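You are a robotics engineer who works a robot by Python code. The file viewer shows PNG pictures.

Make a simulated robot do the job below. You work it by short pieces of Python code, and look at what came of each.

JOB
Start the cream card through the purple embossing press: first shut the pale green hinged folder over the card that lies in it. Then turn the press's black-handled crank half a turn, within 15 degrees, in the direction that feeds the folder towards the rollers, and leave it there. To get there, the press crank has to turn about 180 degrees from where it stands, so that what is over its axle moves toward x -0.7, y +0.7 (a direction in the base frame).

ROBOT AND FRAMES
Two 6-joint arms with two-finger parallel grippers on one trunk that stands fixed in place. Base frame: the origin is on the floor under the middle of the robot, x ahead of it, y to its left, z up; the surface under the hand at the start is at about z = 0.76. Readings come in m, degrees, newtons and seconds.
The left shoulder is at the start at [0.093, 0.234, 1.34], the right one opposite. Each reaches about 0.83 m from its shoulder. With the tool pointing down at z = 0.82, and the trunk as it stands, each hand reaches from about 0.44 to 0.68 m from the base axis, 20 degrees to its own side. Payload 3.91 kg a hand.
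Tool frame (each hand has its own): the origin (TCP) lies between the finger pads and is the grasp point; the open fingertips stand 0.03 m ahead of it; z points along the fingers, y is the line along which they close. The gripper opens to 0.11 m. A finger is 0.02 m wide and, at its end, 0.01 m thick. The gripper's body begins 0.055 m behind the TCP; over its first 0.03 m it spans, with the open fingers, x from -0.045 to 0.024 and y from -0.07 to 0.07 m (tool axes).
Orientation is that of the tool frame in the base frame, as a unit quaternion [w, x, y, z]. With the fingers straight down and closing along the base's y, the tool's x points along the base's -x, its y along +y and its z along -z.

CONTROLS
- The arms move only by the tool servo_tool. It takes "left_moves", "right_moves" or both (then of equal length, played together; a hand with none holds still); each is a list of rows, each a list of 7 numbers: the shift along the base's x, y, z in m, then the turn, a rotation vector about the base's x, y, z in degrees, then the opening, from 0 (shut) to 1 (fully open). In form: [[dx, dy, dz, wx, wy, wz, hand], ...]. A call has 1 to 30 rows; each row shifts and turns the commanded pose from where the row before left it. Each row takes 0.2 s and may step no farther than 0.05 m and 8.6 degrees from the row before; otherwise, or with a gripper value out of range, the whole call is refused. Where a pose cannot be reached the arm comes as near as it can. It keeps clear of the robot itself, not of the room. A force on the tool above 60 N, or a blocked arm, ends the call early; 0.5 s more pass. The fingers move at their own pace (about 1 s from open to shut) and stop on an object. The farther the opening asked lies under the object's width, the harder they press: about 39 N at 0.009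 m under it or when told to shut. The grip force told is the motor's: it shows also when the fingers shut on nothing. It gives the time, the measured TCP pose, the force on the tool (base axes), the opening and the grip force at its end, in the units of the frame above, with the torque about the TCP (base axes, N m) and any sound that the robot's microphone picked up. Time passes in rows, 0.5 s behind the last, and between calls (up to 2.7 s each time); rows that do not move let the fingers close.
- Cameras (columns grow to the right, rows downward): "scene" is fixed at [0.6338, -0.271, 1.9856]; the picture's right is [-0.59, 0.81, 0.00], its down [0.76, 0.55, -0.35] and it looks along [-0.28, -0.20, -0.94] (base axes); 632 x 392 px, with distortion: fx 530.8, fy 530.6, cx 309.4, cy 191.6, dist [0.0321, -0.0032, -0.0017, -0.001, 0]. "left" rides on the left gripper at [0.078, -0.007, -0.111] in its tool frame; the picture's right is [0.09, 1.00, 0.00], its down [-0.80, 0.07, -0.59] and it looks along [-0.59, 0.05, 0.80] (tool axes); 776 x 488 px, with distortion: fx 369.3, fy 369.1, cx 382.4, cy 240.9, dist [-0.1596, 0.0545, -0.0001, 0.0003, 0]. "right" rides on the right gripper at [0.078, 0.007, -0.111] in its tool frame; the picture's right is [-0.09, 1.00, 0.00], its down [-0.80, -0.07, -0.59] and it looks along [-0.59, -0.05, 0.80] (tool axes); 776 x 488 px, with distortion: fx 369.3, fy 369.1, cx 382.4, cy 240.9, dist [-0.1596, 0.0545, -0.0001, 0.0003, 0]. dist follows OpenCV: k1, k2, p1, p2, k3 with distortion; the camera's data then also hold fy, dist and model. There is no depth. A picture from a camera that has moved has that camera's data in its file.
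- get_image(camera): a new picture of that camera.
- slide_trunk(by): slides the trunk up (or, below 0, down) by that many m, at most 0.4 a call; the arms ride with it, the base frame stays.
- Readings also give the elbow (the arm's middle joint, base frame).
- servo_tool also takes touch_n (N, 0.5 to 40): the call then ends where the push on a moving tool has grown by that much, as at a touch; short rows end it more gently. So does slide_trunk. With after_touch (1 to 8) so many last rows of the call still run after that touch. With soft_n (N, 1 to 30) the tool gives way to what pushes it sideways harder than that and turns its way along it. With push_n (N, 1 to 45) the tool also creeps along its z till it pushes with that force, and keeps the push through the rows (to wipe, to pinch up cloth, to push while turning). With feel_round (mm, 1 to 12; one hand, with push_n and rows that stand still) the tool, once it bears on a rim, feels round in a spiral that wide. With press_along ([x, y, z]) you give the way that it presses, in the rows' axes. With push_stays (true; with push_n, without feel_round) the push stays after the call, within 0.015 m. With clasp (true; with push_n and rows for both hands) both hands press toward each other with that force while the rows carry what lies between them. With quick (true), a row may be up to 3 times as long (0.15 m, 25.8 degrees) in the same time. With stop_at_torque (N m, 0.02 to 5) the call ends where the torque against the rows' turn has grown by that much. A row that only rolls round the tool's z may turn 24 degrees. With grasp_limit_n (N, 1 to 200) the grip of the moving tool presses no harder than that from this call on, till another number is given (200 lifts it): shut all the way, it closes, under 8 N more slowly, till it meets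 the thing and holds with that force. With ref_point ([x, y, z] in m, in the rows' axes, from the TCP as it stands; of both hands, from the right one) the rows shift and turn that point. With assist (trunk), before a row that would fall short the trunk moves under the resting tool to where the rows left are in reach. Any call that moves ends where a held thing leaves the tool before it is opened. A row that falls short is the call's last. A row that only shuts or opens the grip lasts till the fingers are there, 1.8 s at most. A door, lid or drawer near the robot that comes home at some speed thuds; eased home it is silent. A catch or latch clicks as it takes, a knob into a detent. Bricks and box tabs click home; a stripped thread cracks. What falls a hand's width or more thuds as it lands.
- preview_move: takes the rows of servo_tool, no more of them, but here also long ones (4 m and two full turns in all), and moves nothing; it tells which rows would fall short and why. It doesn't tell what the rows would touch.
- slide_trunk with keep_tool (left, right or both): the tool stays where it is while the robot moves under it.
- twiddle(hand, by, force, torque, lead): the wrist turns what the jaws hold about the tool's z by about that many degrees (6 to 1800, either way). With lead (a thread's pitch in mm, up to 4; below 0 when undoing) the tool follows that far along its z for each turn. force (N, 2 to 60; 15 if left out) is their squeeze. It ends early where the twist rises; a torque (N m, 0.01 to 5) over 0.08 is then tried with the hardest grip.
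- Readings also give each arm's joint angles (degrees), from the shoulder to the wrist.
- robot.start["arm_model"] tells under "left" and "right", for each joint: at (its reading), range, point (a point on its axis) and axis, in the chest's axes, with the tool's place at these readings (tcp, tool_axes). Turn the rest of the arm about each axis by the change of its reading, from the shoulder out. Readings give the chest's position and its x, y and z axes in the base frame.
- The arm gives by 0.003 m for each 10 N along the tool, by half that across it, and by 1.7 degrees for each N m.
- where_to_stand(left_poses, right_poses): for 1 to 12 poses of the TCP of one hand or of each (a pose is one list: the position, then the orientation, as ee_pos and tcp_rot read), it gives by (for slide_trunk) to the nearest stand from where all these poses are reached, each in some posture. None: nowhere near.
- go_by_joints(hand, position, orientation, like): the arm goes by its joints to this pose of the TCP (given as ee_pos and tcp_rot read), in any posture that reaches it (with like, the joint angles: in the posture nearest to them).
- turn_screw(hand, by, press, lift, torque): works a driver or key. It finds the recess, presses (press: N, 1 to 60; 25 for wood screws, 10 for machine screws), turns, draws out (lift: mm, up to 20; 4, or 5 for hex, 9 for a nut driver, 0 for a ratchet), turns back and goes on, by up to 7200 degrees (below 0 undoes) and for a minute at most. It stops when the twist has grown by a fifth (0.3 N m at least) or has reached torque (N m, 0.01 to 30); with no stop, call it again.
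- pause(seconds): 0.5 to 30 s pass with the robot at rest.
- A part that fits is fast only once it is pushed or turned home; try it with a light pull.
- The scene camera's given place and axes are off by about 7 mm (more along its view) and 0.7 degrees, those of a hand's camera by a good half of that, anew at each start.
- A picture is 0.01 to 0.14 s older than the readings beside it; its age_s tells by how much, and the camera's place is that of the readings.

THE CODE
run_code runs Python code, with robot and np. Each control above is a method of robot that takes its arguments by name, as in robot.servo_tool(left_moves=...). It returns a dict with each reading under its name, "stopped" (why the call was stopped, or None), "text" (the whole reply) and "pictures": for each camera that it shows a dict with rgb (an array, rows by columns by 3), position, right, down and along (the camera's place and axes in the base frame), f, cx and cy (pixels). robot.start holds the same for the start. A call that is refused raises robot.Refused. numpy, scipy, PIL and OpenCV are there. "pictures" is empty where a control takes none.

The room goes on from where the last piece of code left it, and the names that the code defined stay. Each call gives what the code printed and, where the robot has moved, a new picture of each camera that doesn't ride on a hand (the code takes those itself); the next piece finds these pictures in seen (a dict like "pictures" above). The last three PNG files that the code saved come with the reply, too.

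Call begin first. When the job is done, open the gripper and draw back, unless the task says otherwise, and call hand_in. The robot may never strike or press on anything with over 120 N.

Request:
begin()

```text
The code runs in /workdir/runs/start0.
clock: 0.0
left_ee_pos: [0.6413, 0.2338, 1.0014]
left_tcp_rot: [0.0, 0.0, 1.0, 0.001]
left_force: [1.4, -0.5, -0.3]
left_wrist_torque: [0.02, -0.02, 0.02]
left_gripper_width: 0.1099
left_grasp_force: 0.0
left_joint angles: [46.4, 10.3, 0.0, 64.5, 12.3, -109.7, 7.2]
left_elbow: [0.3623, 0.2653, 1.1127]
right_ee_pos: [0.3236, -0.4468, 1.0946]
right_tcp_rot: [0.0, 0.0, 1.0, 0.001]
right_force: [0.7, -0.5, 0.5]
right_wrist_torque: [0.02, -0.03, -0.02]
right_gripper_width: 0.1101
right_grasp_force: 0.0
right_joint angles: [-19.5, 100.8, 0.0, 126.8, 87.4, -68.0, 34.2]
right_elbow: [0.0846, -0.5778, 1.3948]
trunk travel left (down, up): [-0.829, 0.111]
chest position: [0.0056, -0.0016, 1.3345]
chest axes: [[1.0, 0.0002, -0.0037], [-0.0002, 1.0, 0.0015], [0.0037, -0.0015, 1.0]]
at 0 s; pictures: scene
```

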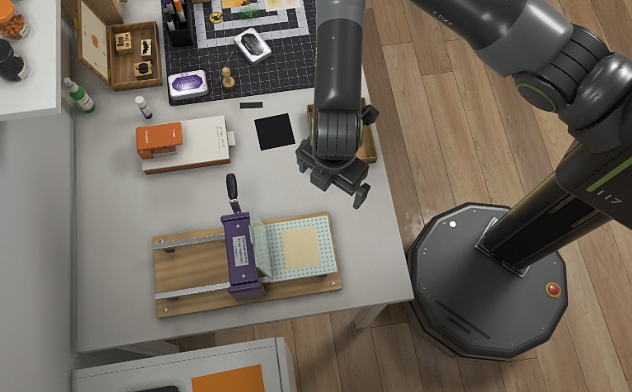

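```python
import cv2, json
from PIL import Image
print(robot.start.keys())
print(robot.start['arm_model'])
def save(p,name,crop=None,s=1):
    im=p['rgb']
    if crop: im=im[crop[1]:crop[3],crop[0]:crop[2]]
    if s!=1: im=cv2.resize(np.ascontiguousarray(im),None,fx=s,fy=s,interpolation=cv2.INTER_CUBIC)
    Image.fromarray(im).save(name)
S0=robot.start['pictures']['scene']
print({k:v for k,v in S0.items() if k!='rgb'})
save(S0,'s.png',(130,150,380,340),5)
L0=robot.get_image(camera='left')['pictures']['left']
R0=robot.get_image(camera='right')['pictures']['right']
save(L0,'l.png');save(R0,'r.png')
print({k:v for k,v in L0.items() if k!='rgb'})
```

```text
dict_keys(['stopped', 'text', 'clock', 'left_ee_pos', 'left_tcp_rot', 'left_force', 'left_wrist_torque', 'left_gripper_width', 'left_grasp_force', 'left_joint angles', 'left_elbow', 'right_ee_pos', 'right_tcp_rot', 'right_force', 'right_wrist_torque', 'right_gripper_width', 'right_grasp_force', 'right_joint angles', 'right_elbow', 'trunk travel left (down, up)', 'chest position', 'chest axes', 'pictures', 'arm_model'])
{'left': {'at': [46.39, 10.34, 0.0, 64.54, 12.3, -109.68, 7.18], 'range': [[-66.0, 170.0], [-23.0, 147.0], [0.0, 0.0], [2.0, 144.0], [-164.0, 164.0], [-115.0, 115.0], [-172.0, 172.0]], 'point': [[0.0751, 0.167, 0.0002], [0.0876, 0.2357, 0.0054], [0.1637, 0.2464, -0.0662], [0.355, 0.2678, -0.219], [0.4487, 0.2603, -0.2056], [0.6325, 0.2372, -0.138], [0.6328, 0.2371, -0.193]], 'axis': [[0.0009, -0.9693, -0.2459], [0.6872, -0.1781, 0.7043], [0.0, 0.0, 0.0], [-0.0496, -0.9787, -0.199], [-0.932, 0.117, -0.3429], [-0.1249, -0.9922, 0.0011], [-0.0064, 0.002, 1.0]], 'slides': [False, False, False, False, False, False, False], 'tcp': [0.6337, 0.2369, -0.3279], 'tool_axes': [[-1.0, 0.0, -0.0064], [0.0, 1.0, -0.002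], [0.0064, -0.002, -1.0]]}, 'right': {'at': [-19.52, 100.79, 0.0, 126.77, 87.37, -67.98, 34.21], 'range': [[-66.0, 170.0], [-23.0, 147.0], [0.0, 0.0], [2.0, 144.0], [-164.0, 164.0], [-115.0, 115.0], [-172.0, 172.0]], 'point': [[0.0751, -0.163, 0.0007], [0.0693, -0.2327, 0.0018], [0.067, -0.3358, 0.0219], [0.0807, -0.5778, 0.0625], [0.163, -0.5462, 0.0273], [0.3146, -0.4435, -0.0459], [0.3149, -0.4436, -0.1009]], 'axis': [[-0.0009, -0.9685, 0.2489], [-0.9437, 0.0831, 0.3201], [0.0, 0.0, 0.0], [0.33, 0.1743, 0.9277], [0.7687, 0.5207, -0.3713], [0.5624, -0.8269, 0.0048], [0.0058, -0.0018, -1.0]], 'slides': [False, False, False, False, False, False, False], 'tcp': [0.3157, -0.4439, -0.2359], 'tool_axes': [[-1.0, -0.0003, -0.0058], [-0.0003, 1.0, -0.0018], [0.0058, -0.0018, -1.0]]}}
{'position': array([ 0.6338, -0.271 ,  1.9856]), 'right': array([-0.5889,  0.8082,  0.    ]), 'down': array([ 0.7577,  0.552 , -0.3482]), 'along': array([-0.2814, -0.205 , -0.9374]), 'f': 530.8, 'cx': 309.4, 'cy': 191.6, 'fy': 530.6, 'dist': array([ 0.0321, -0.0032, -0.0017, -0.001 ,  0.    ]), 'model': 'radial', 'age_s': 0.05}
{'position': array([0.5627, 0.2266, 1.1153]), 'right': array([-8.870e-02,  9.961e-01,  1.000e-04]), 'down': array([0.8014, 0.0713, 0.5938]), 'along': array([ 0.5916,  0.0528, -0.8046]), 'f': 369.3, 'cx': 382.4, 'cy': 240.9, 'fy': 369.1, 'dist': array([-1.596e-01,  5.450e-02, -1.000e-04,  3.000e-04,  0.000e+00]), 'model': 'radial', 'age_s': 0.037}
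at 0 s; pictures: s.png, l.png, r.png
```

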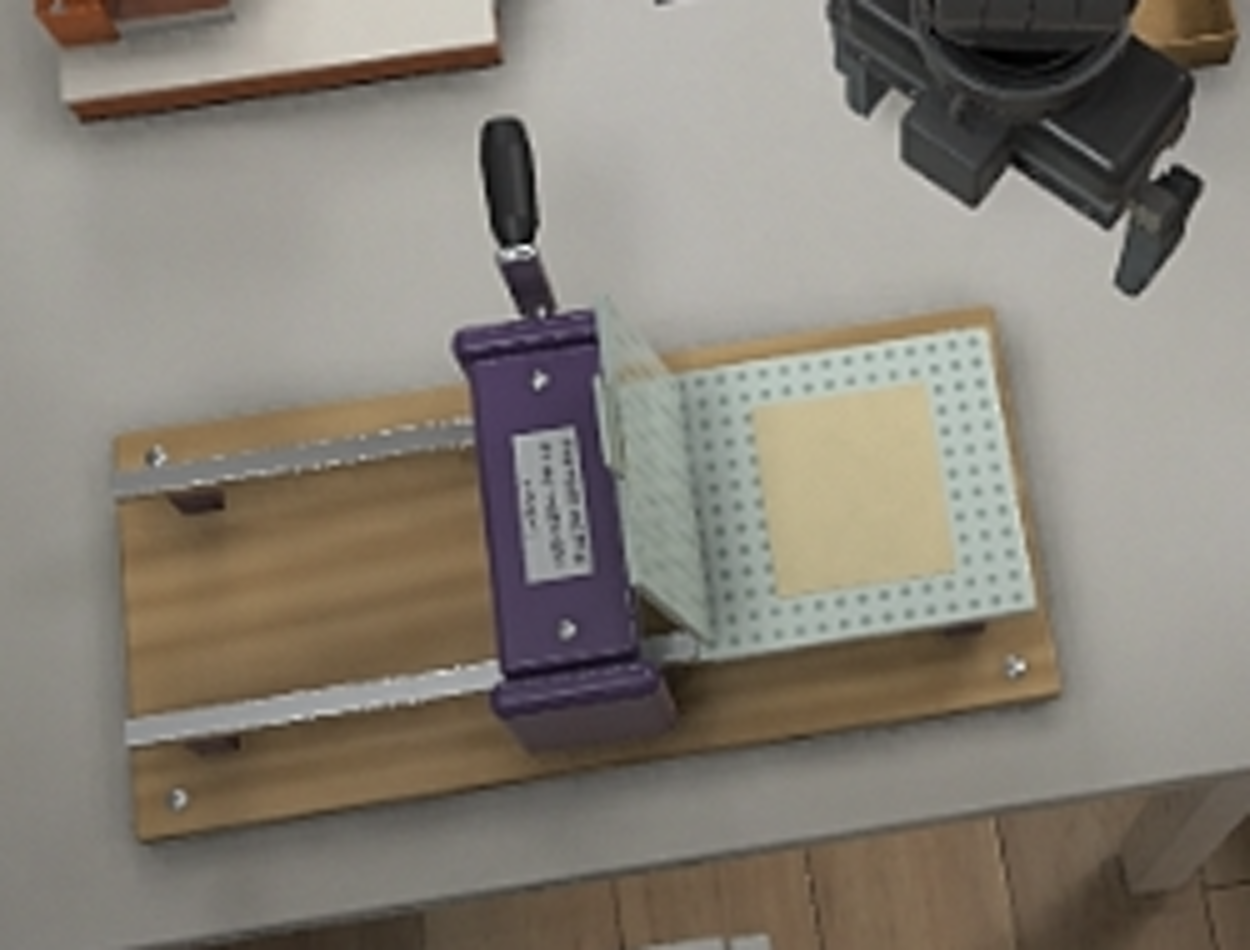

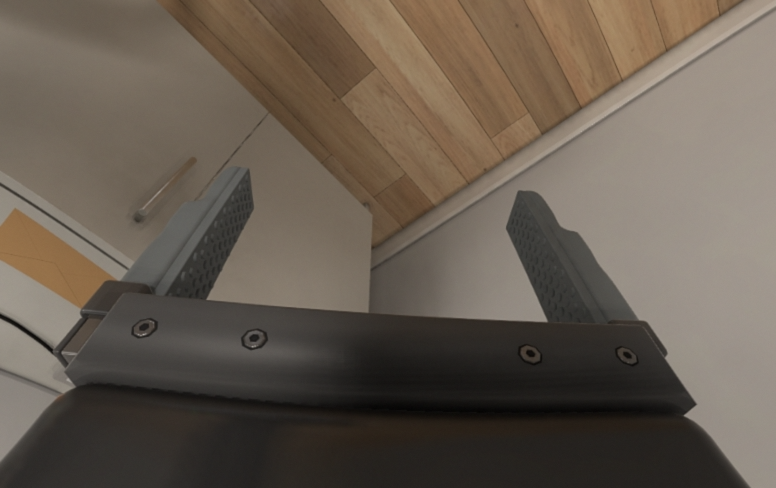

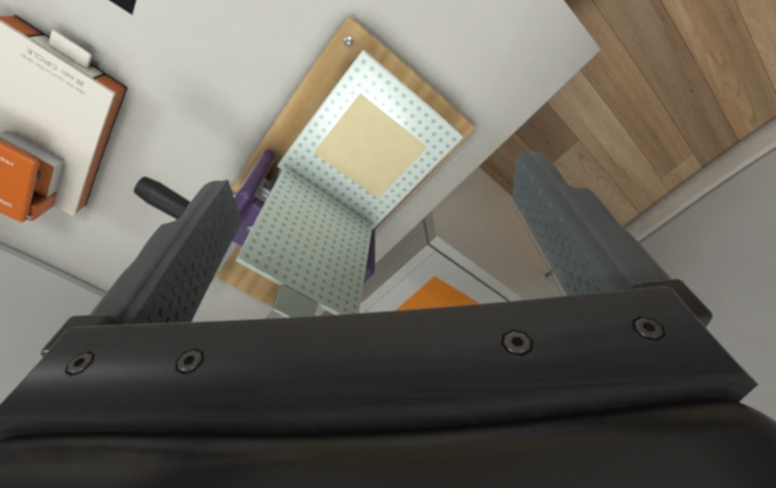

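```python
from scipy.spatial.transform import Rotation as Rot
np.set_printoptions(precision=4,suppress=True)
def K(p): return np.array([[p['f'],0,p['cx']],[0,p.get('fy',p['f']),p['cy']],[0,0,1.]])
def Rc(p): return np.array([p['right'],p['down'],p['along']],float)
def ray(p,uv):
    x=cv2.undistortPointsIter(np.array([[uv]],float),K(p),np.array(p['dist'],float),None,None,(3,100,1e-10))[0,0]
    d=Rc(p).T@np.array([x[0],x[1],1.]); return np.array(p['position'],float),d/np.linalg.norm(d)
def onz(p,uv,z):
    o,d=ray(p,uv); return o+d*(z-o[2])/d[2]
def proj(p,X):
    X=np.atleast_2d(np.array(X,float)); Xc=(X-np.array(p['position']))@Rc(p).T
    return cv2.projectPoints(Xc,np.zeros(3),np.zeros(3),K(p),np.array(p['dist'],float))[0][:,0]
def tri(*obs):
    A=np.zeros((3,3));b=np.zeros(3);rs=[]
    for p,uv in obs:
        o,d=ray(p,uv);M=np.eye(3)-np.outer(d,d);A+=M;b+=M@o;rs.append((o,M))
    X=np.linalg.solve(A,b); return X,np.array([np.linalg.norm(M@(X-o)) for o,M in rs])
def sc(u,v): return (130+(u+.5)/5-.5,150+(v+.5)/5-.5)
for n,a,b in [('board cor',(992,310),(351,16)),('board cor2',(1060,692),(474,125)),('fold c1',(988,330),(364,51)),('fold c2',(1035,607),(463,137)),('card',(924,383),(360,94)),('card',(955,570),(426,147)),('card',(777,597),(378,197)),('card',(752,408),(315,151)),('hinge far',(712,645),(373,226)),('hinge near',(680,377),(279,166)),('lid top',(604,297),(237,261)),('handle tip',(503,120),(141,186))]:
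    print(n,*tri((S0,sc(*a)),(R0,b)))
save(R0,'r.png',(100,0,500,330),3)
```

```text
board cor [ 0.272  -0.4786  0.7273] [0.0013 0.0013]
board cor2 [ 0.4109 -0.3388  0.7463] [0.0013 0.0013]
fold c1 [ 0.3024 -0.463   0.8004] [0.0019 0.0019]
fold c2 [ 0.3991 -0.3659  0.8157] [0.001 0.001]
card [ 0.3435 -0.4709  0.8107] [0.0024 0.0024]
card [ 0.4071 -0.4058  0.8161] [0.0006 0.0006]
card [ 0.4643 -0.4636  0.8195] [0.0019 0.0019]
card [ 0.4004 -0.5273  0.8168] [0.0032 0.0032]
hinge far [ 0.4993 -0.4727  0.8286] [0.0022 0.0022]
hinge near [ 0.4092 -0.564   0.8296] [0.0073 0.0073]
lid top [ 0.4278 -0.5723  0.9735] [0.0062 0.0062]
handle tip [ 0.3775 -0.6731  0.9169] [0.0052 0.0052]
at 0 s; pictures: r.png
```

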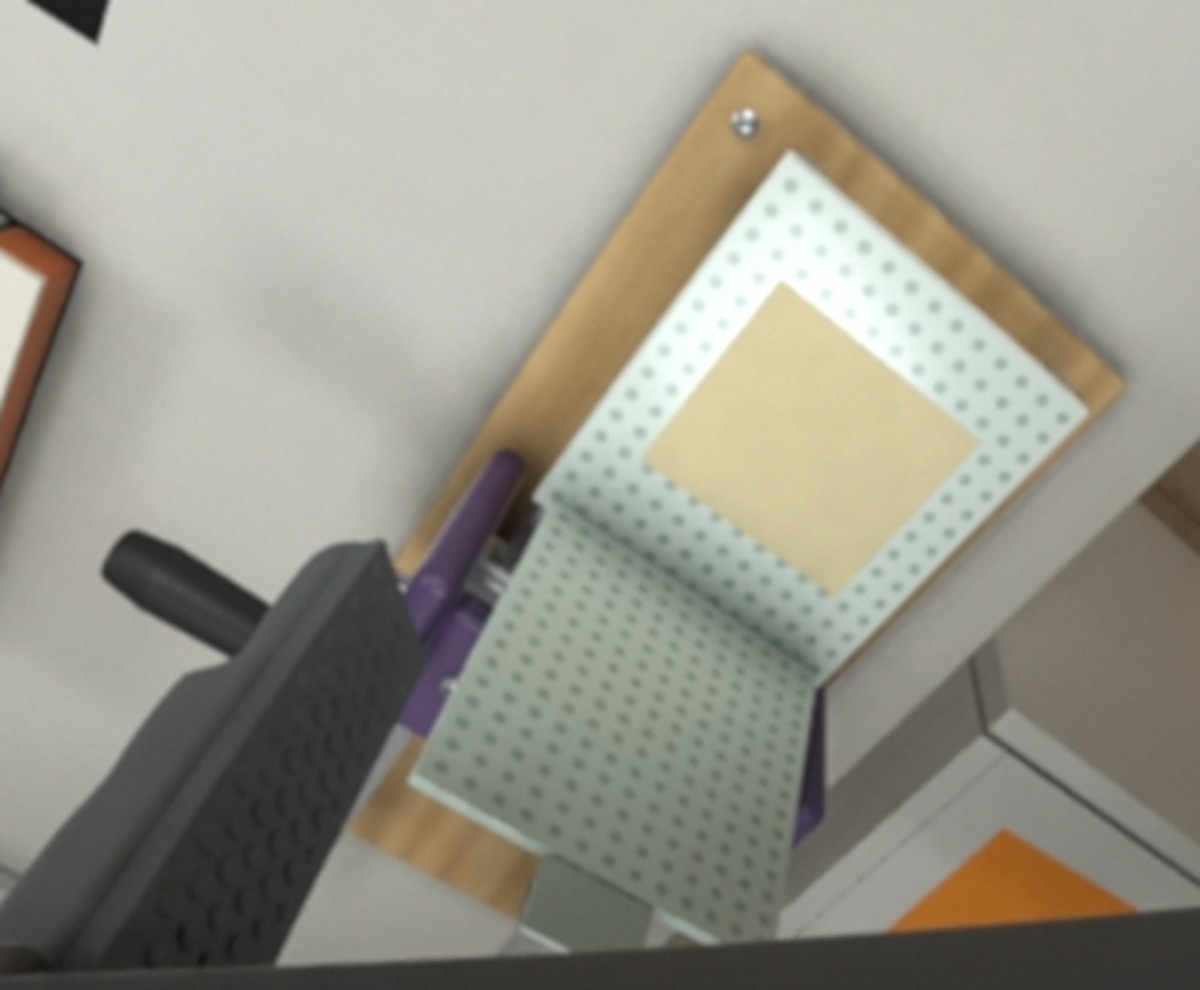

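```python
st={'r':robot.start}
def q2R(q): return Rot.from_quat([q[1],q[2],q[3],q[0]])
def R2q(R): 
    q=R.as_quat(); return [q[3],q[0],q[1],q[2]]
cmd={'p':np.array(robot.start['right_ee_pos']),'R':q2R(robot.start['right_tcp_rot']),'g':1.0}
def show(r):
    print('stop',r['stopped'],'| p',r['right_ee_pos'],'q',r['right_tcp_rot'],'F',r['right_force'],'T',r['right_wrist_torque'],'w',r['right_gripper_width'],'gf',r['right_grasp_force'],'J',r['right_joint angles'],'elb',r['right_elbow'])
    for k in r:
        if 'sound' in k or 'heard' in k: print(k,r[k])
def mkrows(p,R,g=None,step=0.03,ang=7,p0=None,R0_=None,n=None):
    p0=cmd['p'] if p0 is None else p0; R0_=cmd['R'] if R0_ is None else R0_
    g=cmd['g'] if g is None else g
    dp=np.array(p)-p0; w=(R*R0_.inv()).as_rotvec(degrees=True)
    if n is None: n=max(1,int(np.ceil(max(np.linalg.norm(dp)/step,np.linalg.norm(w)/ang))))
    return [[*map(float,dp/n),*map(float,w/n),float(g)] for _ in range(n)]
def sync(r):
    cmd['p']=np.array(r['right_ee_pos']);cmd['R']=q2R(r['right_tcp_rot'])
def go(p,R=None,g=None,step=0.03,ang=7,**kw):
    R=cmd['R'] if R is None else R
    rows=mkrows(p,R,g,step,ang)
    if g is not None: cmd['g']=g
    for i in range(0,len(rows),30):
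        r=robot.servo_tool(right_moves=rows[i:i+30],**kw)
        if r['stopped']: break
    st['r']=r
    if r['stopped'] or np.linalg.norm(np.array(r['right_ee_pos'])-p)>0.004: print(r['text']); sync(r)
    else: cmd['p']=np.array(p,float);cmd['R']=R
    show(r); return r
def prev(p,R):
    dp=np.array(p)-cmd['p']; w=(R*cmd['R'].inv()).as_rotvec(degrees=True)
    r=robot.preview_move(right_moves=[[*map(float,dp),*map(float,w),cmd['g']]]); print(r['text'])
def frame(z,y):
    z=np.array(z,float);z/=np.linalg.norm(z);y=np.array(y,float);y-=z*(y@z);y/=np.linalg.norm(y)
    return Rot.from_matrix(np.array([np.cross(y,z),y,z]).T)
def down(yaw): return Rot.from_euler('z',yaw,degrees=True)*frame([0,0,-1],[0,1,0])
def pic(c='right'): return robot.get_image(camera=c)['pictures'][c]
prev([0.33,-0.62,1.1],down(45))
prev([0.40,-0.45,1.1],down(-45))
prev([0.50,-0.62,1.1],down(135))
prev([0.50,-0.45,1.1],down(-135))
```

```text
right hand would fall short: row 1 (row 1: the arm can't take that pose from this posture; short by 0.168 m and 44.0 degrees; the last pose is in reach with the trunk moved by 0.05 m; with assist the robot looks for a place from which the rows are in reach)
every row is in reach
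every row is in reach
right hand would fall short: row 1 (row 1: joint 5 at its end (1 is at the shoulder); short by 0.057 m and 42.0 degrees; the last pose is in reach with the trunk moved by 0.1 m; with assist the robot looks for a place from which the rows are in reach)
at 0 s; pictures: scene
```

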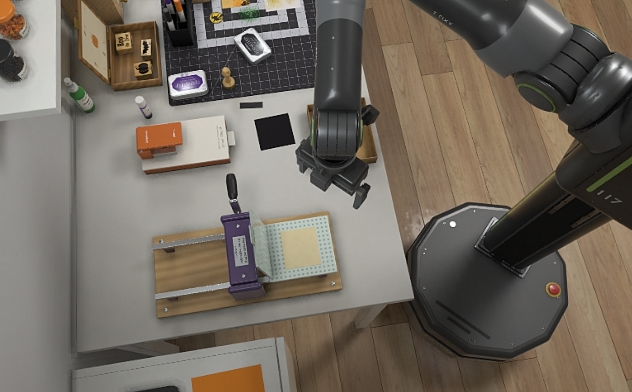

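```python
go([0.42,-0.56,1.10],down(0))
R1=pic();save(R1,'r1.png',s=1.5)
go([0.50,-0.62,1.10],down(90))
R2=pic();save(R2,'r2.png',s=1.5)
```

```text
clock: 2.2
left_ee_pos: [0.6413, 0.2339, 1.0015]
left_tcp_rot: [0.0, 0.0, 1.0, 0.001]
left_force: [0.4, 0.6, -0.3]
left_wrist_torque: [0.02, -0.01, -0.02]
left_gripper_width: 0.1099
left_grasp_force: 0.1
left_joint angles: [46.4, 10.4, 0.0, 64.6, 12.3, -109.8, 7.2]
left_elbow: [0.3623, 0.2653, 1.1127]
right_ee_pos: [0.4176, -0.5614, 1.1033]
right_tcp_rot: [0.0, 0.0, 1.0, 0.001]
right_force: [-0.2, -0.1, -0.3]
right_wrist_torque: [0.0, 0.03, 0.02]
right_gripper_width: 0.1101
right_grasp_force: 0.0
right_joint angles: [7.9, 76.5, 0.0, 94.8, 77.3, -98.7, 6.7]
right_elbow: [0.125, -0.5743, 1.2565]
right joints allow a turn about the tool's z of: [160.0, -170.0]
trunk travel left (down, up): [-0.829, 0.111]
chest position: [0.0061, -0.0019, 1.3345]
chest axes: [[1.0, 0.0, -0.004], [0.0, 1.0, 0.0017], [0.004, -0.0017, 1.0]]
stop None | p [0.4176, -0.5614, 1.1033] q [0.0, 0.0, 1.0, 0.001] F [-0.2, -0.1, -0.3] T [0.0, 0.03, 0.02] w 0.1101 gf 0.0 J [7.9, 76.5, 0.0, 94.8, 77.3, -98.7, 6.7] elb [0.125, -0.5743, 1.2565]
stop None | p [0.4992, -0.6196, 1.098] q [-0.001, 0.708, -0.706, 0.003] F [-0.1, -0.3, -0.6] T [0.01, -0.02, -0.01] w 0.1101 gf 0.1 J [30.6, 62.3, 0.0, 66.5, 55.3, -107.1, -104.1] elb [0.2261, -0.5338, 1.2159]
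at 6 s; pictures: scene, r1.png, r2.png
```

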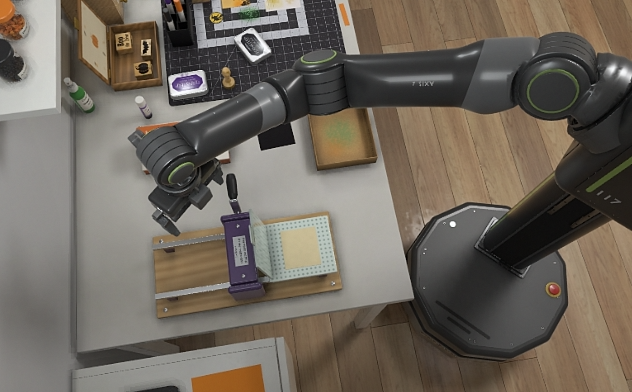

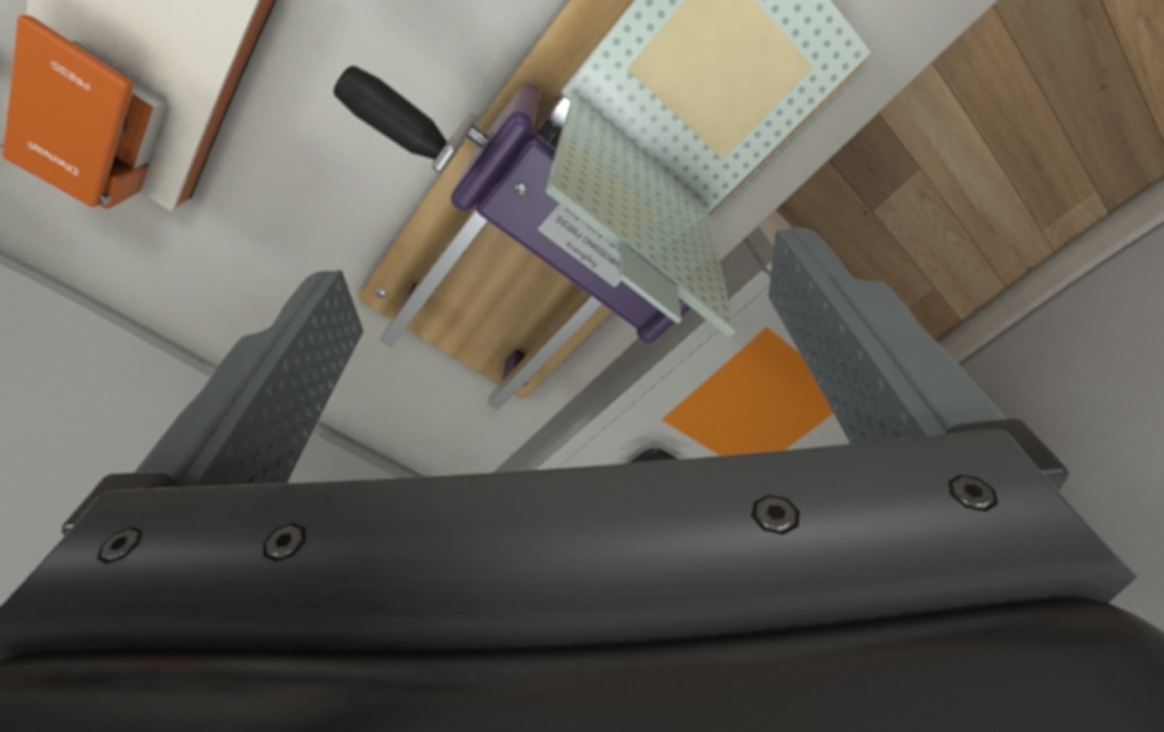

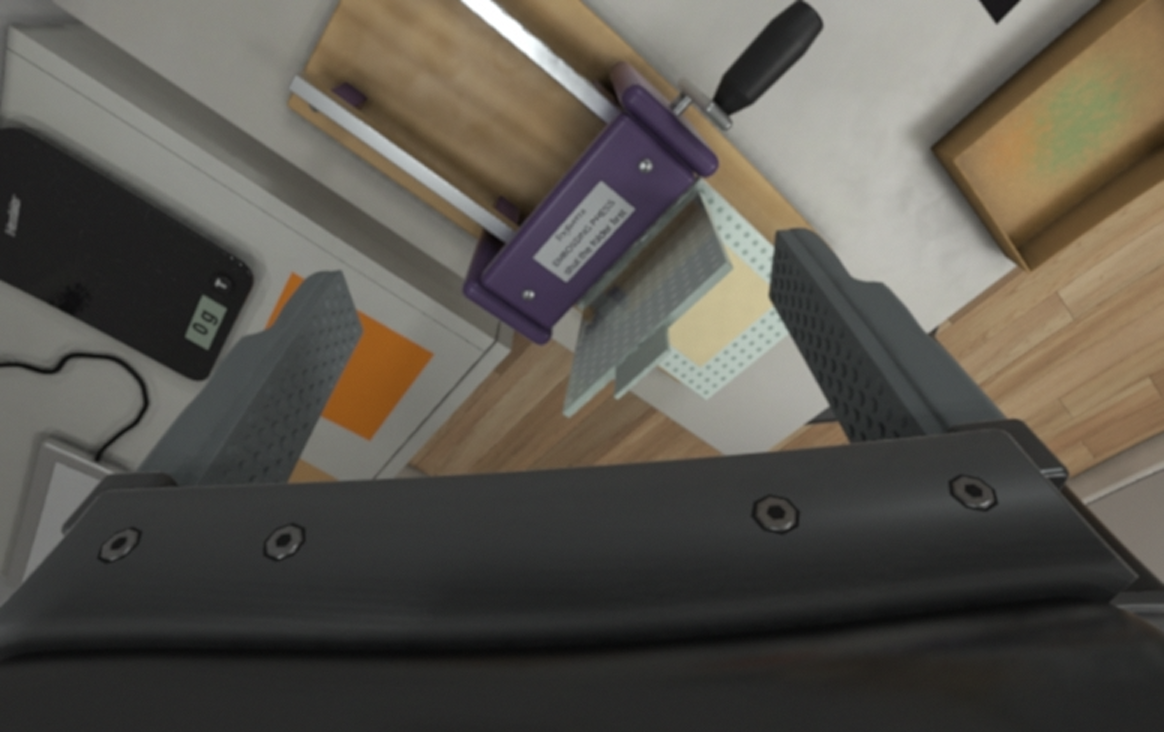

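```python
save(R1,'r1.png',(200,0,600,290),3.5)
save(R2,'r2.png',(180,0,580,290),3.5)
```

```text
at 6 s; pictures: r1.png, r2.png
```

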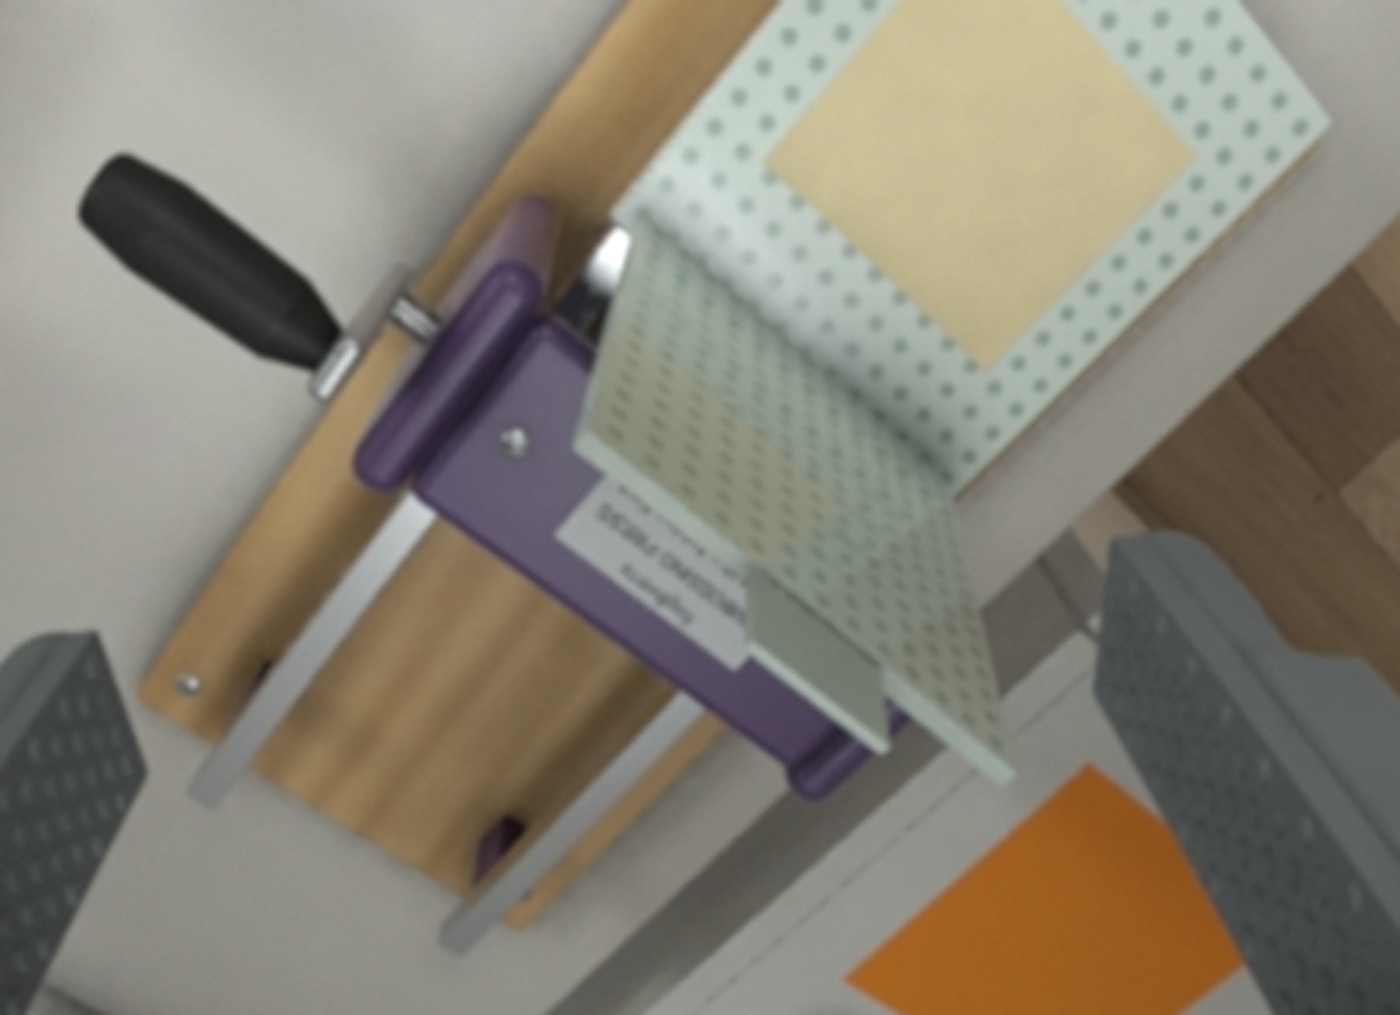

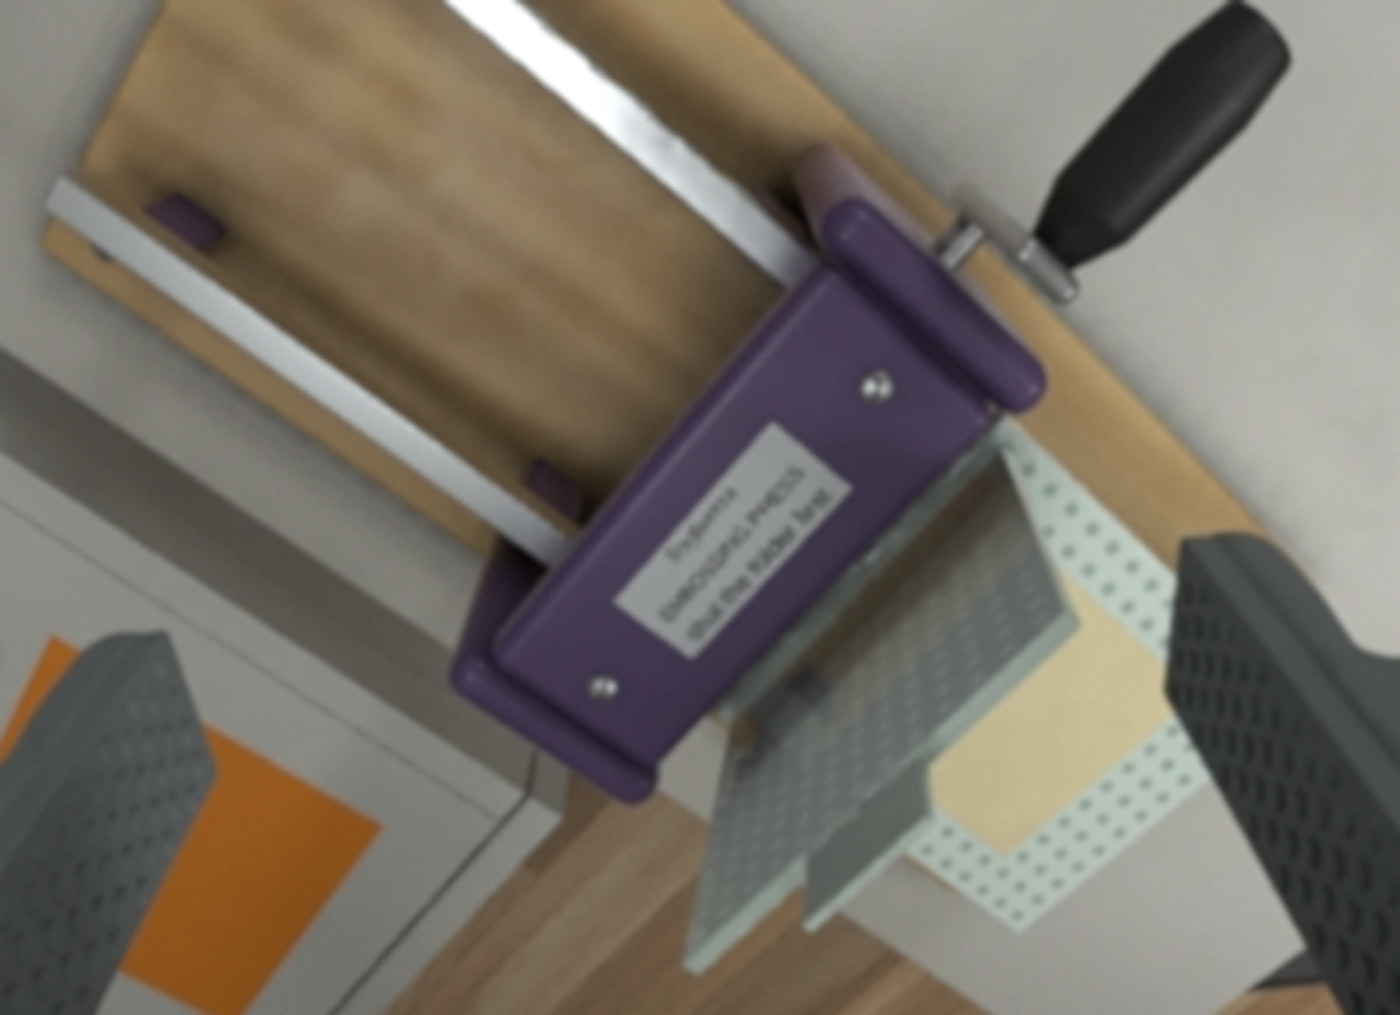

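```python
def cr(x0,y0,s): return lambda u,v:(x0+(u+.5)/s-.5,y0+(v+.5)/s-.5)
c0=cr(100,0,3);c1=cr(200,0,3.5);c2=cr(180,0,3.5)
P={}
def T(n,*obs):
    X,e=tri(*obs);P[n]=X;print(n,X,e*1000)
T('screw near',(R1,c1(514,441)),(R2,c2(877,386)))
T('screw near+S',(R1,c1(514,441)),(R2,c2(877,386)),(S0,sc(540,379)))
T('screw far',(R2,c2(603,687)),(S0,sc(567,628)))
T('lid near',(R1,c1(578,443)),(R2,c2(1076,620)),(R0,c0(411,780)))
T('lid far',(R1,c1(1010,779)),(R2,c2(690,968)))
T('tab near',(R1,c1(749,650)),(R2,c2(931,812)))
T('tab far',(R1,c1(886,749)),(R2,c2(808,928)))
T('tab root near',(R1,c1(750,565)),(R2,c2(925,765)))
T('tab root far',(R1,c1(882,675)),(R2,c2(806,858)))
T('fold c2',(R1,c1(1331,122)),(R2,c2(1019,931)),(R0,c0(1089,411)))
T('card c2',(R1,c1(1198,157)),(R2,c2(1006,856)),(R0,c0(980,442)))
T('card c3',(R1,c1(987,371)),(R0,c0(836,594)))
T('card c4',(R1,c1(764,160)),(R0,c0(643,458)))
T('base near',(R1,c1(613,213)),(R0,c0(533,496)),(R2,c2(1003,418)))
T('handle tip',(R1,c1(102,184)),(R2,c2(1264,28)))
T('handle root',(R1,c1(328,351)),(R2,c2(1055,252)))
T('arm top',(R1,c1(335,368)),(R2,c2(1047,272)))
T('axle out',(R1,c1(398,306)),(R2,c2(974,232)))
T('axle in',(R1,c1(435,332)),(R2,c2(945,260)))
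T('rail end far',(R1,c1(448,945)),(R2,c2(55,194)))
T('board far',(R1,c1(520,930)),(R2,c2(42,243)))
```

```text
screw near [ 0.4573 -0.5976  0.8723] [3.9352 3.9352]
screw near+S [ 0.4567 -0.5967  0.8711] [4.2031 3.9608 1.9942]
screw far [ 0.5387 -0.5153  0.8834] [3.3615 3.3615]
lid near [ 0.4263 -0.5759  0.9731] [3.3056 4.0919 2.8966]
lid far [ 0.517  -0.4813  0.9648] [2.8319 2.8319]
tab near [ 0.4614 -0.544   0.9935] [1.6701 1.6701]
tab far [ 0.4874 -0.5162  0.9936] [2.6608 2.6608]
tab root near [ 0.4575 -0.5401  0.9668] [4.0095 4.0095]
tab root far [ 0.4864 -0.5126  0.9639] [2.3601 2.3601]
fold c2 [ 0.3965 -0.3631  0.8224] [4.5385 5.5554 3.5177]
card c2 [ 0.4043 -0.4031  0.8255] [4.598  5.5225 3.7566]
card c3 [ 0.455  -0.4639  0.8388] [0.2322 0.2322]
card c4 [ 0.3924 -0.5267  0.8404] [0.2487 0.2487]
base near [ 0.4106 -0.5705  0.8239] [5.2613 4.5903 6.8459]
handle tip [ 0.3747 -0.6806  0.9017] [3.3774 3.3774]
handle root [ 0.4194 -0.6354  0.9038] [3.356 3.356]
arm top [ 0.4223 -0.6327  0.9102] [3.7062 3.7062]
axle out [ 0.4257 -0.6291  0.838 ] [4.5762 4.5762]
axle in [ 0.4341 -0.6208  0.8356] [3.5905 3.5905]
rail end far [ 0.6908 -0.6634  0.8085] [5.7333 5.7333]
board far [ 0.7283 -0.6429  0.7554] [4.7562 4.7562]
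at 6 s; pictures: none, as the robot has not moved
```

```python
from scipy.optimize import least_squares
S0['cam']='s'
OBS={
'screw near':[(R1,c1(514,441)),(R2,c2(877,386)),(S0,sc(540,379)),(R0,c0(451,686))],
'screw far':[(R2,c2(603,687)),(S0,sc(567,628))],
'lid near':[(R1,c1(578,443)),(R2,c2(1076,620)),(R0,c0(411,780)),(S0,sc(602,297))],
'lid far':[(R1,c1(1010,779)),(R2,c2(690,968)),(S0,sc(634,584))],
'tab near':[(R1,c1(749,650)),(R2,c2(931,812)),(R0,c0(519,929)),(S0,sc(597,375))],
'tab far':[(R1,c1(886,749)),(R2,c2(808,928)),(S0,sc(608,466))],
'fold c1':[(S0,sc(988,330)),(R0,c0(791,151))],
'fold c2':[(R1,c1(1331,122)),(R2,c2(1019,931)),(R0,c0(1089,411)),(S0,sc(1035,607))],
'card c1':[(S0,sc(924,383)),(R0,c0(782,281))],
'card c2':[(R1,c1(1198,157)),(R2,c2(1006,856)),(R0,c0(980,442)),(S0,sc(955,570))],
'card c3':[(R1,c1(987,371)),(R0,c0(836,594)),(S0,sc(777,597))],
'card c4':[(R1,c1(764,160)),(R0,c0(643,458)),(S0,sc(752,408))],
'base near':[(R1,c1(613,213)),(R0,c0(533,496)),(R2,c2(1003,418))],
'handle tip':[(R1,c1(102,184)),(R2,c2(1264,28)),(R0,c0(120,555))],
'handle root':[(R1,c1(328,351)),(R2,c2(1055,252))],
'arm top':[(R1,c1(335,368)),(R2,c2(1047,272)),(S0,sc(517,254))],
'axle out':[(R1,c1(398,306)),(R2,c2(974,232))],
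'axle in':[(R1,c1(435,332)),(R2,c2(945,260))],
'rail end far':[(R1,c1(448,945)),(R2,c2(55,194)),(S0,sc(127,733))],
'rail end near':[(R1,c1(200,801)),(S0,sc(114,484))],
'board far':[(R1,c1(520,930)),(R2,c2(42,243)),(S0,sc(138,838))],
'bscrew1':[(R1,c1(188,684)),(S0,sc(156,456))],
'board c1':[(R0,c0(749,51)),(S0,sc(992,310))],
'board c2':[(R0,c0(1125,383)),(S0,sc(1060,692))],
}
CAL={'r':np.zeros(6),'s':np.zeros(6)}
def corr(p,cal=None):
    c=(cal or CAL)['s' if p['f']>500 else 'r']
    M=Rc(p); q=dict(p); q['position']=np.array(p['position'])+M.T@c[:3]
    M2=(M.T@Rot.from_rotvec(c[3:]).as_matrix()).T
    q['right'],q['down'],q['along']=M2; return q
def bundle():
    names=list(OBS)
    X0=np.array([tri(*OBS[n])[0] for n in names])
    def f(x):
        cal={'r':x[:6],'s':x[6:12]};X=x[12:].reshape(-1,3);res=[];cache={}
        for n,Xi in zip(names,X):
            for p,uv in OBS[n]:
                if id(p) not in cache: cache[id(p)]=corr(p,cal)
                res+=list((proj(cache[id(p)],Xi)[0]-uv)/0.7)
        res+=list(x[:3]/0.004)+list(x[3:6]/np.radians(.45))+list(x[6:9]/np.array([.006,.006,.012]))+list(x[9:12]/np.radians(.7))
        return np.array(res)
    s=least_squares(f,np.r_[np.zeros(12),X0.ravel()],loss='soft_l1',x_scale=0.001)
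    CAL['r']=s.x[:6];CAL['s']=s.x[6:12]
    print(CAL['r'][:3]*1000,np.degrees(CAL['r'][3:]),CAL['s'][:3]*1000,np.degrees(CAL['s'][3:]))
    for n,Xi in zip(names,s.x[12:].reshape(-1,3)):
        P[n]=Xi;print(n,Xi,[round(float(np.linalg.norm(proj(corr(p),Xi)[0]-uv)),1) for p,uv in OBS[n]])
bundle()
```

```text
[1.7255 3.0919 6.084 ] [-0.349   0.6334  0.3761] [ -0.7016  -1.6598 -16.2606] [ 0.1923  0.1049 -0.3943]
screw near [ 0.4564 -0.5923  0.89  ] [0.2, 0.5, 0.3, 0.2]
screw far [ 0.5349 -0.5136  0.8916] [0.2, 0.4]
lid near [ 0.4278 -0.5699  0.9787] [0.6, 0.3, 0.3, 0.9]
lid far [ 0.5129 -0.4831  0.9773] [0.3, 0.2, 0.6]
tab near [ 0.4604 -0.5425  1.004 ] [1.2, 1.1, 0.2, 0.4]
tab far [ 0.4853 -0.5159  1.0035] [0.3, 0.3, 0.4]
fold c1 [ 0.3057 -0.4574  0.8347] [0.2, 0.1]
fold c2 [ 0.3985 -0.3639  0.8373] [0.2, 0.2, 0.3, 0.2]
card c1 [ 0.3447 -0.4646  0.8388] [0.1, 0.1]
card c2 [ 0.4062 -0.4022  0.8395] [0.4, 0.1, 0.3, 0.3]
card c3 [ 0.4634 -0.4581  0.8381] [0.4, 0.4, 0.4]
card c4 [ 0.4012 -0.5209  0.838 ] [0.2, 0.3, 0.2]
base near [ 0.4125 -0.5631  0.8355] [0.6, 0.8, 0.8]
handle tip [ 0.3792 -0.6708  0.9171] [0.4, 0.8, 1.6]
handle root [ 0.4209 -0.6283  0.9187] [0.2, 0.1]
arm top [ 0.4237 -0.6257  0.9245] [0.4, 0.3, 0.1]
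axle out [ 0.4267 -0.6216  0.8574] [0.6, 0.6]
axle in [ 0.4346 -0.6139  0.8557] [0.5, 0.4]
rail end far [ 0.6778 -0.6531  0.827 ] [1.2, 0.5, 0.2]
rail end near [ 0.5983 -0.7334  0.8283] [0.1, 0.1]
board far [ 0.7114 -0.6336  0.7787] [0.5, 0.4, 0.3]
bscrew1 [ 0.575  -0.745   0.7805] [0.1, 0.2]
board c1 [ 0.2794 -0.471   0.776 ] [0.0, 0.1]
board c2 [ 0.4116 -0.337   0.7762] [0.0, 0.1]
at 6 s; pictures: none, as the robot has not moved
```

```python
a=np.radians(-44.8);U=np.array([np.cos(a),np.sin(a),0]);V=np.array([-np.sin(a),np.cos(a),0]);Z=np.array([0,0,1.])
O=(P['screw near']+P['screw far'])/2;O[2]=0
def W(u,v,z): return O+u*U+v*V+z*Z
def loc(X): X=np.array(X)-O; return np.array([X@U,X@V,X[2]])
for n in P: print(n,loc(P[n]))
H=np.array([-0.053,0.841])
def dl(th): t=np.radians(th); return -np.cos(t)*U+np.sin(t)*Z
def nl(th): t=np.radians(th); return np.sin(t)*U+np.cos(t)*Z   # lid's outer normal
def lidpose(th,phi,rtip,off=0,v=0.001):
    tip=W(H[0],v,H[1])+rtip*dl(th)+off*nl(phi)
    R=frame(-dl(phi),-nl(phi))
    return tip+0.03*dl(phi),R
p,R=lidpose(98,98,0.2);print(p,R.as_matrix(),down(45).as_matrix())
def chain(poses,g=None,single=True):
    rows=[];p0=cmd['p'];R0_=cmd['R']
    for p,R in poses:
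        rows+=mkrows(p,R,g,p0=p0,R0_=R0_,n=1 if single else None);p0=np.array(p);R0_=R
    return rows
poses=[lidpose(98,98,0.21),lidpose(98,98,0.147)]+[lidpose(t,max(t,25),0.15) for t in range(90,-1,-10)]
print(robot.preview_move(right_moves=chain(poses))['text'])
def crankpose(al,tilt,v=-0.145,dz=0.012,r=0.06):
    t=np.radians(al);c=W(-r*np.sin(t),v,0.857+r*np.cos(t))
    zt=-Z*np.cos(np.radians(tilt))+V*np.sin(np.radians(tilt))
    return c-dz*zt,frame(zt,-U)
for tilt in (0,15,30):
    poses=[crankpose(0,tilt,dz=0.1)]+[crankpose(t,tilt) for t in range(0,181,20)]
    print(tilt,robot.preview_move(right_moves=chain(poses))['text'])
for n,uv,z in [('punch a',(143,175),0.76),('punch b',(231,162),0.76),('punch top',(137,152),0.83),('punch top2',(183,144),0.83),('tray',(318,168),0.80),('tray',(378,160),0.8),('table corner',(413,299),0.76)]:
    print(n,loc(onz(corr(S0),uv,z)))
```

```text
screw near [-0.0001 -0.0556  0.89  ]
screw near+S [ 0.0032 -0.0585  0.8711]
screw far [0.0001 0.0556 0.8916]
lid near [-0.0362 -0.0599  0.9787]
lid far [-0.0369  0.0617  0.9773]
tab near [-0.0323 -0.0174  1.004 ]
tab far [-0.0334  0.019   1.0035]
tab root near [-0.0361 -0.0177  0.9668]
tab root far [-0.035   0.0221  0.9639]
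fold c2 [-0.2021  0.0657  0.8373]
card c2 [-0.1697  0.0439  0.8395]
card c3 [-0.0897  0.0446  0.8381]
card c4 [-0.0896 -0.0438  0.838 ]
base near [-0.0518 -0.0658  0.8355]
handle tip [ 0.0004 -0.1657  0.9171]
handle root [ 0.     -0.1061  0.9187]
arm top [ 0.0002 -0.1023  0.9245]
axle out [-0.0005 -0.0973  0.8574]
axle in [-0.0004 -0.0863  0.8557]
rail end far [0.1998 0.0572 0.827 ]
board far [0.2099 0.0948 0.7787]
fold c1 [-0.2021 -0.0661  0.8347]
card c1 [-0.1694 -0.0437  0.8388]
rail end near [ 0.2    -0.0558  0.8283]
bscrew1 [ 0.1916 -0.0804  0.7805]
board c1 [-0.2112 -0.0942  0.776 ]
board c2 [-0.2118  0.094   0.7762]
[ 0.4815 -0.5374  1.0688] [[-0.7046 -0.7027 -0.0988]
 [-0.7096  0.6978  0.0981]
 [ 0.      0.1392 -0.9903]] [[-0.7071 -0.7071  0.    ]
 [-0.7071  0.7071  0.    ]
 [-0.      0.     -1.    ]]
every row is in reach
0 every row is in reach
15 every row is in reach
30 right hand would fall short: row 11 (row 11: the arm is stretched; short by 0.014 m and 0.0 degrees; the last pose is in reach with the trunk moved by -0.15 m; with assist the robot looks for a place from which the rows are in reach)
punch a [ 0.2311 -0.2653  0.76  ]
punch b [ 0.0094 -0.2679  0.76  ]
punch top [ 0.2238 -0.2957  0.83  ]
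punch top2 [ 0.1133 -0.3007  0.83  ]
tray [-0.2035 -0.2015  0.8   ]
tray [-0.3536 -0.2002  0.8   ]
table corner [-0.3726  0.1415  0.76  ]
at 6 s; pictures: scene
```

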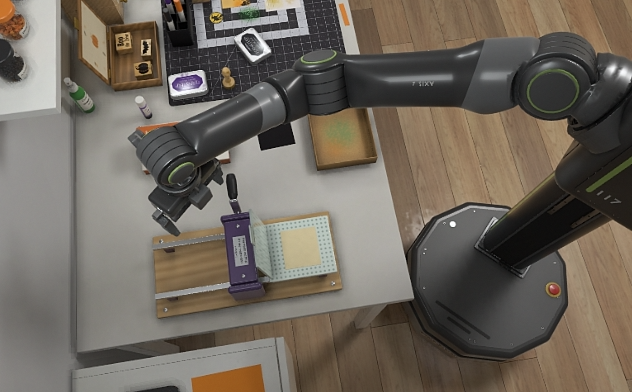

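```python
p,R=lidpose(98,98,0.225)
go(p,R,g=0.5)
R3=pic();save(R3,'r3.png',s=1.5)
p,R=lidpose(98,98,0.19)
go(p,R,g=0.5,step=0.015)
R4=pic();save(R4,'r4.png',s=1.5)
for n in ['tab near','tab far','lid near','lid far','handle tip']: print(n,proj(corr(R3),P[n])*1.5,proj(corr(R4),P[n])*1.5)
```

```text
clock: 7.6
left_ee_pos: [0.6414, 0.2339, 1.0012]
left_tcp_rot: [0.0, 0.0, 1.0, 0.001]
left_force: [-0.4, 0.6, -0.4]
left_wrist_torque: [-0.01, 0.02, 0.0]
left_gripper_width: 0.1099
left_grasp_force: 0.0
left_joint angles: [46.3, 10.3, 0.0, 64.8, 12.3, -109.9, 7.2]
left_elbow: [0.3623, 0.2653, 1.1127]
right_ee_pos: [0.4827, -0.5399, 1.0897]
right_tcp_rot: [-0.018, -0.383, 0.921, 0.062]
right_force: [-0.1, 0.2, -0.6]
right_wrist_torque: [0.0, -0.04, 0.0]
right_gripper_width: 0.0553
right_grasp_force: 0.0
right_joint angles: [26.6, 59.3, 0.0, 79.5, 63.0, -114.8, -45.7]
right_elbow: [0.217, -0.5313, 1.1941]
right joints allow a turn about the tool's z of: [0.0, 0.0]
trunk travel left (down, up): [-0.829, 0.111]
chest position: [0.0059, -0.0032, 1.3339]
chest axes: [[1.0, 0.0, -0.0046], [0.0, 1.0, 0.0016], [0.0046, -0.0016, 1.0]]
stop None | p [0.4827, -0.5399, 1.0897] q [-0.018, -0.383, 0.921, 0.062] F [-0.1, 0.2, -0.6] T [0.0, -0.04, 0.0] w 0.0553 gf 0.0 J [26.6, 59.3, 0.0, 79.5, 63.0, -114.8, -45.7] elb [0.217, -0.5313, 1.1941]
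stop None | p [0.4806, -0.5358, 1.0615] q [-0.034, -0.381, 0.922, 0.064] F [1.0, 0.0, -0.1] T [-0.01, -0.01, 0.0] w 0.0553 gf 0.1 J [25.7, 56.1, 0.0, 78.0, 59.0, -114.5, -46.9] elb [0.2199, -0.5161, 1.1746]
tab near [[568.4025 146.0204]] [[565.755  166.1218]]
tab far [[579.5202 239.1871]] [[579.4515 271.5994]]
lid near [[559.1016   9.0627]] [[552.8833   9.8157]]
lid far [[585.687  298.4097]] [[586.0839 333.9983]]
handle tip [[ 394.4432 -368.2427]] [[ 350.9925 -443.3369]]
at 9 s; pictures: scene, r3.png, r4.png
```

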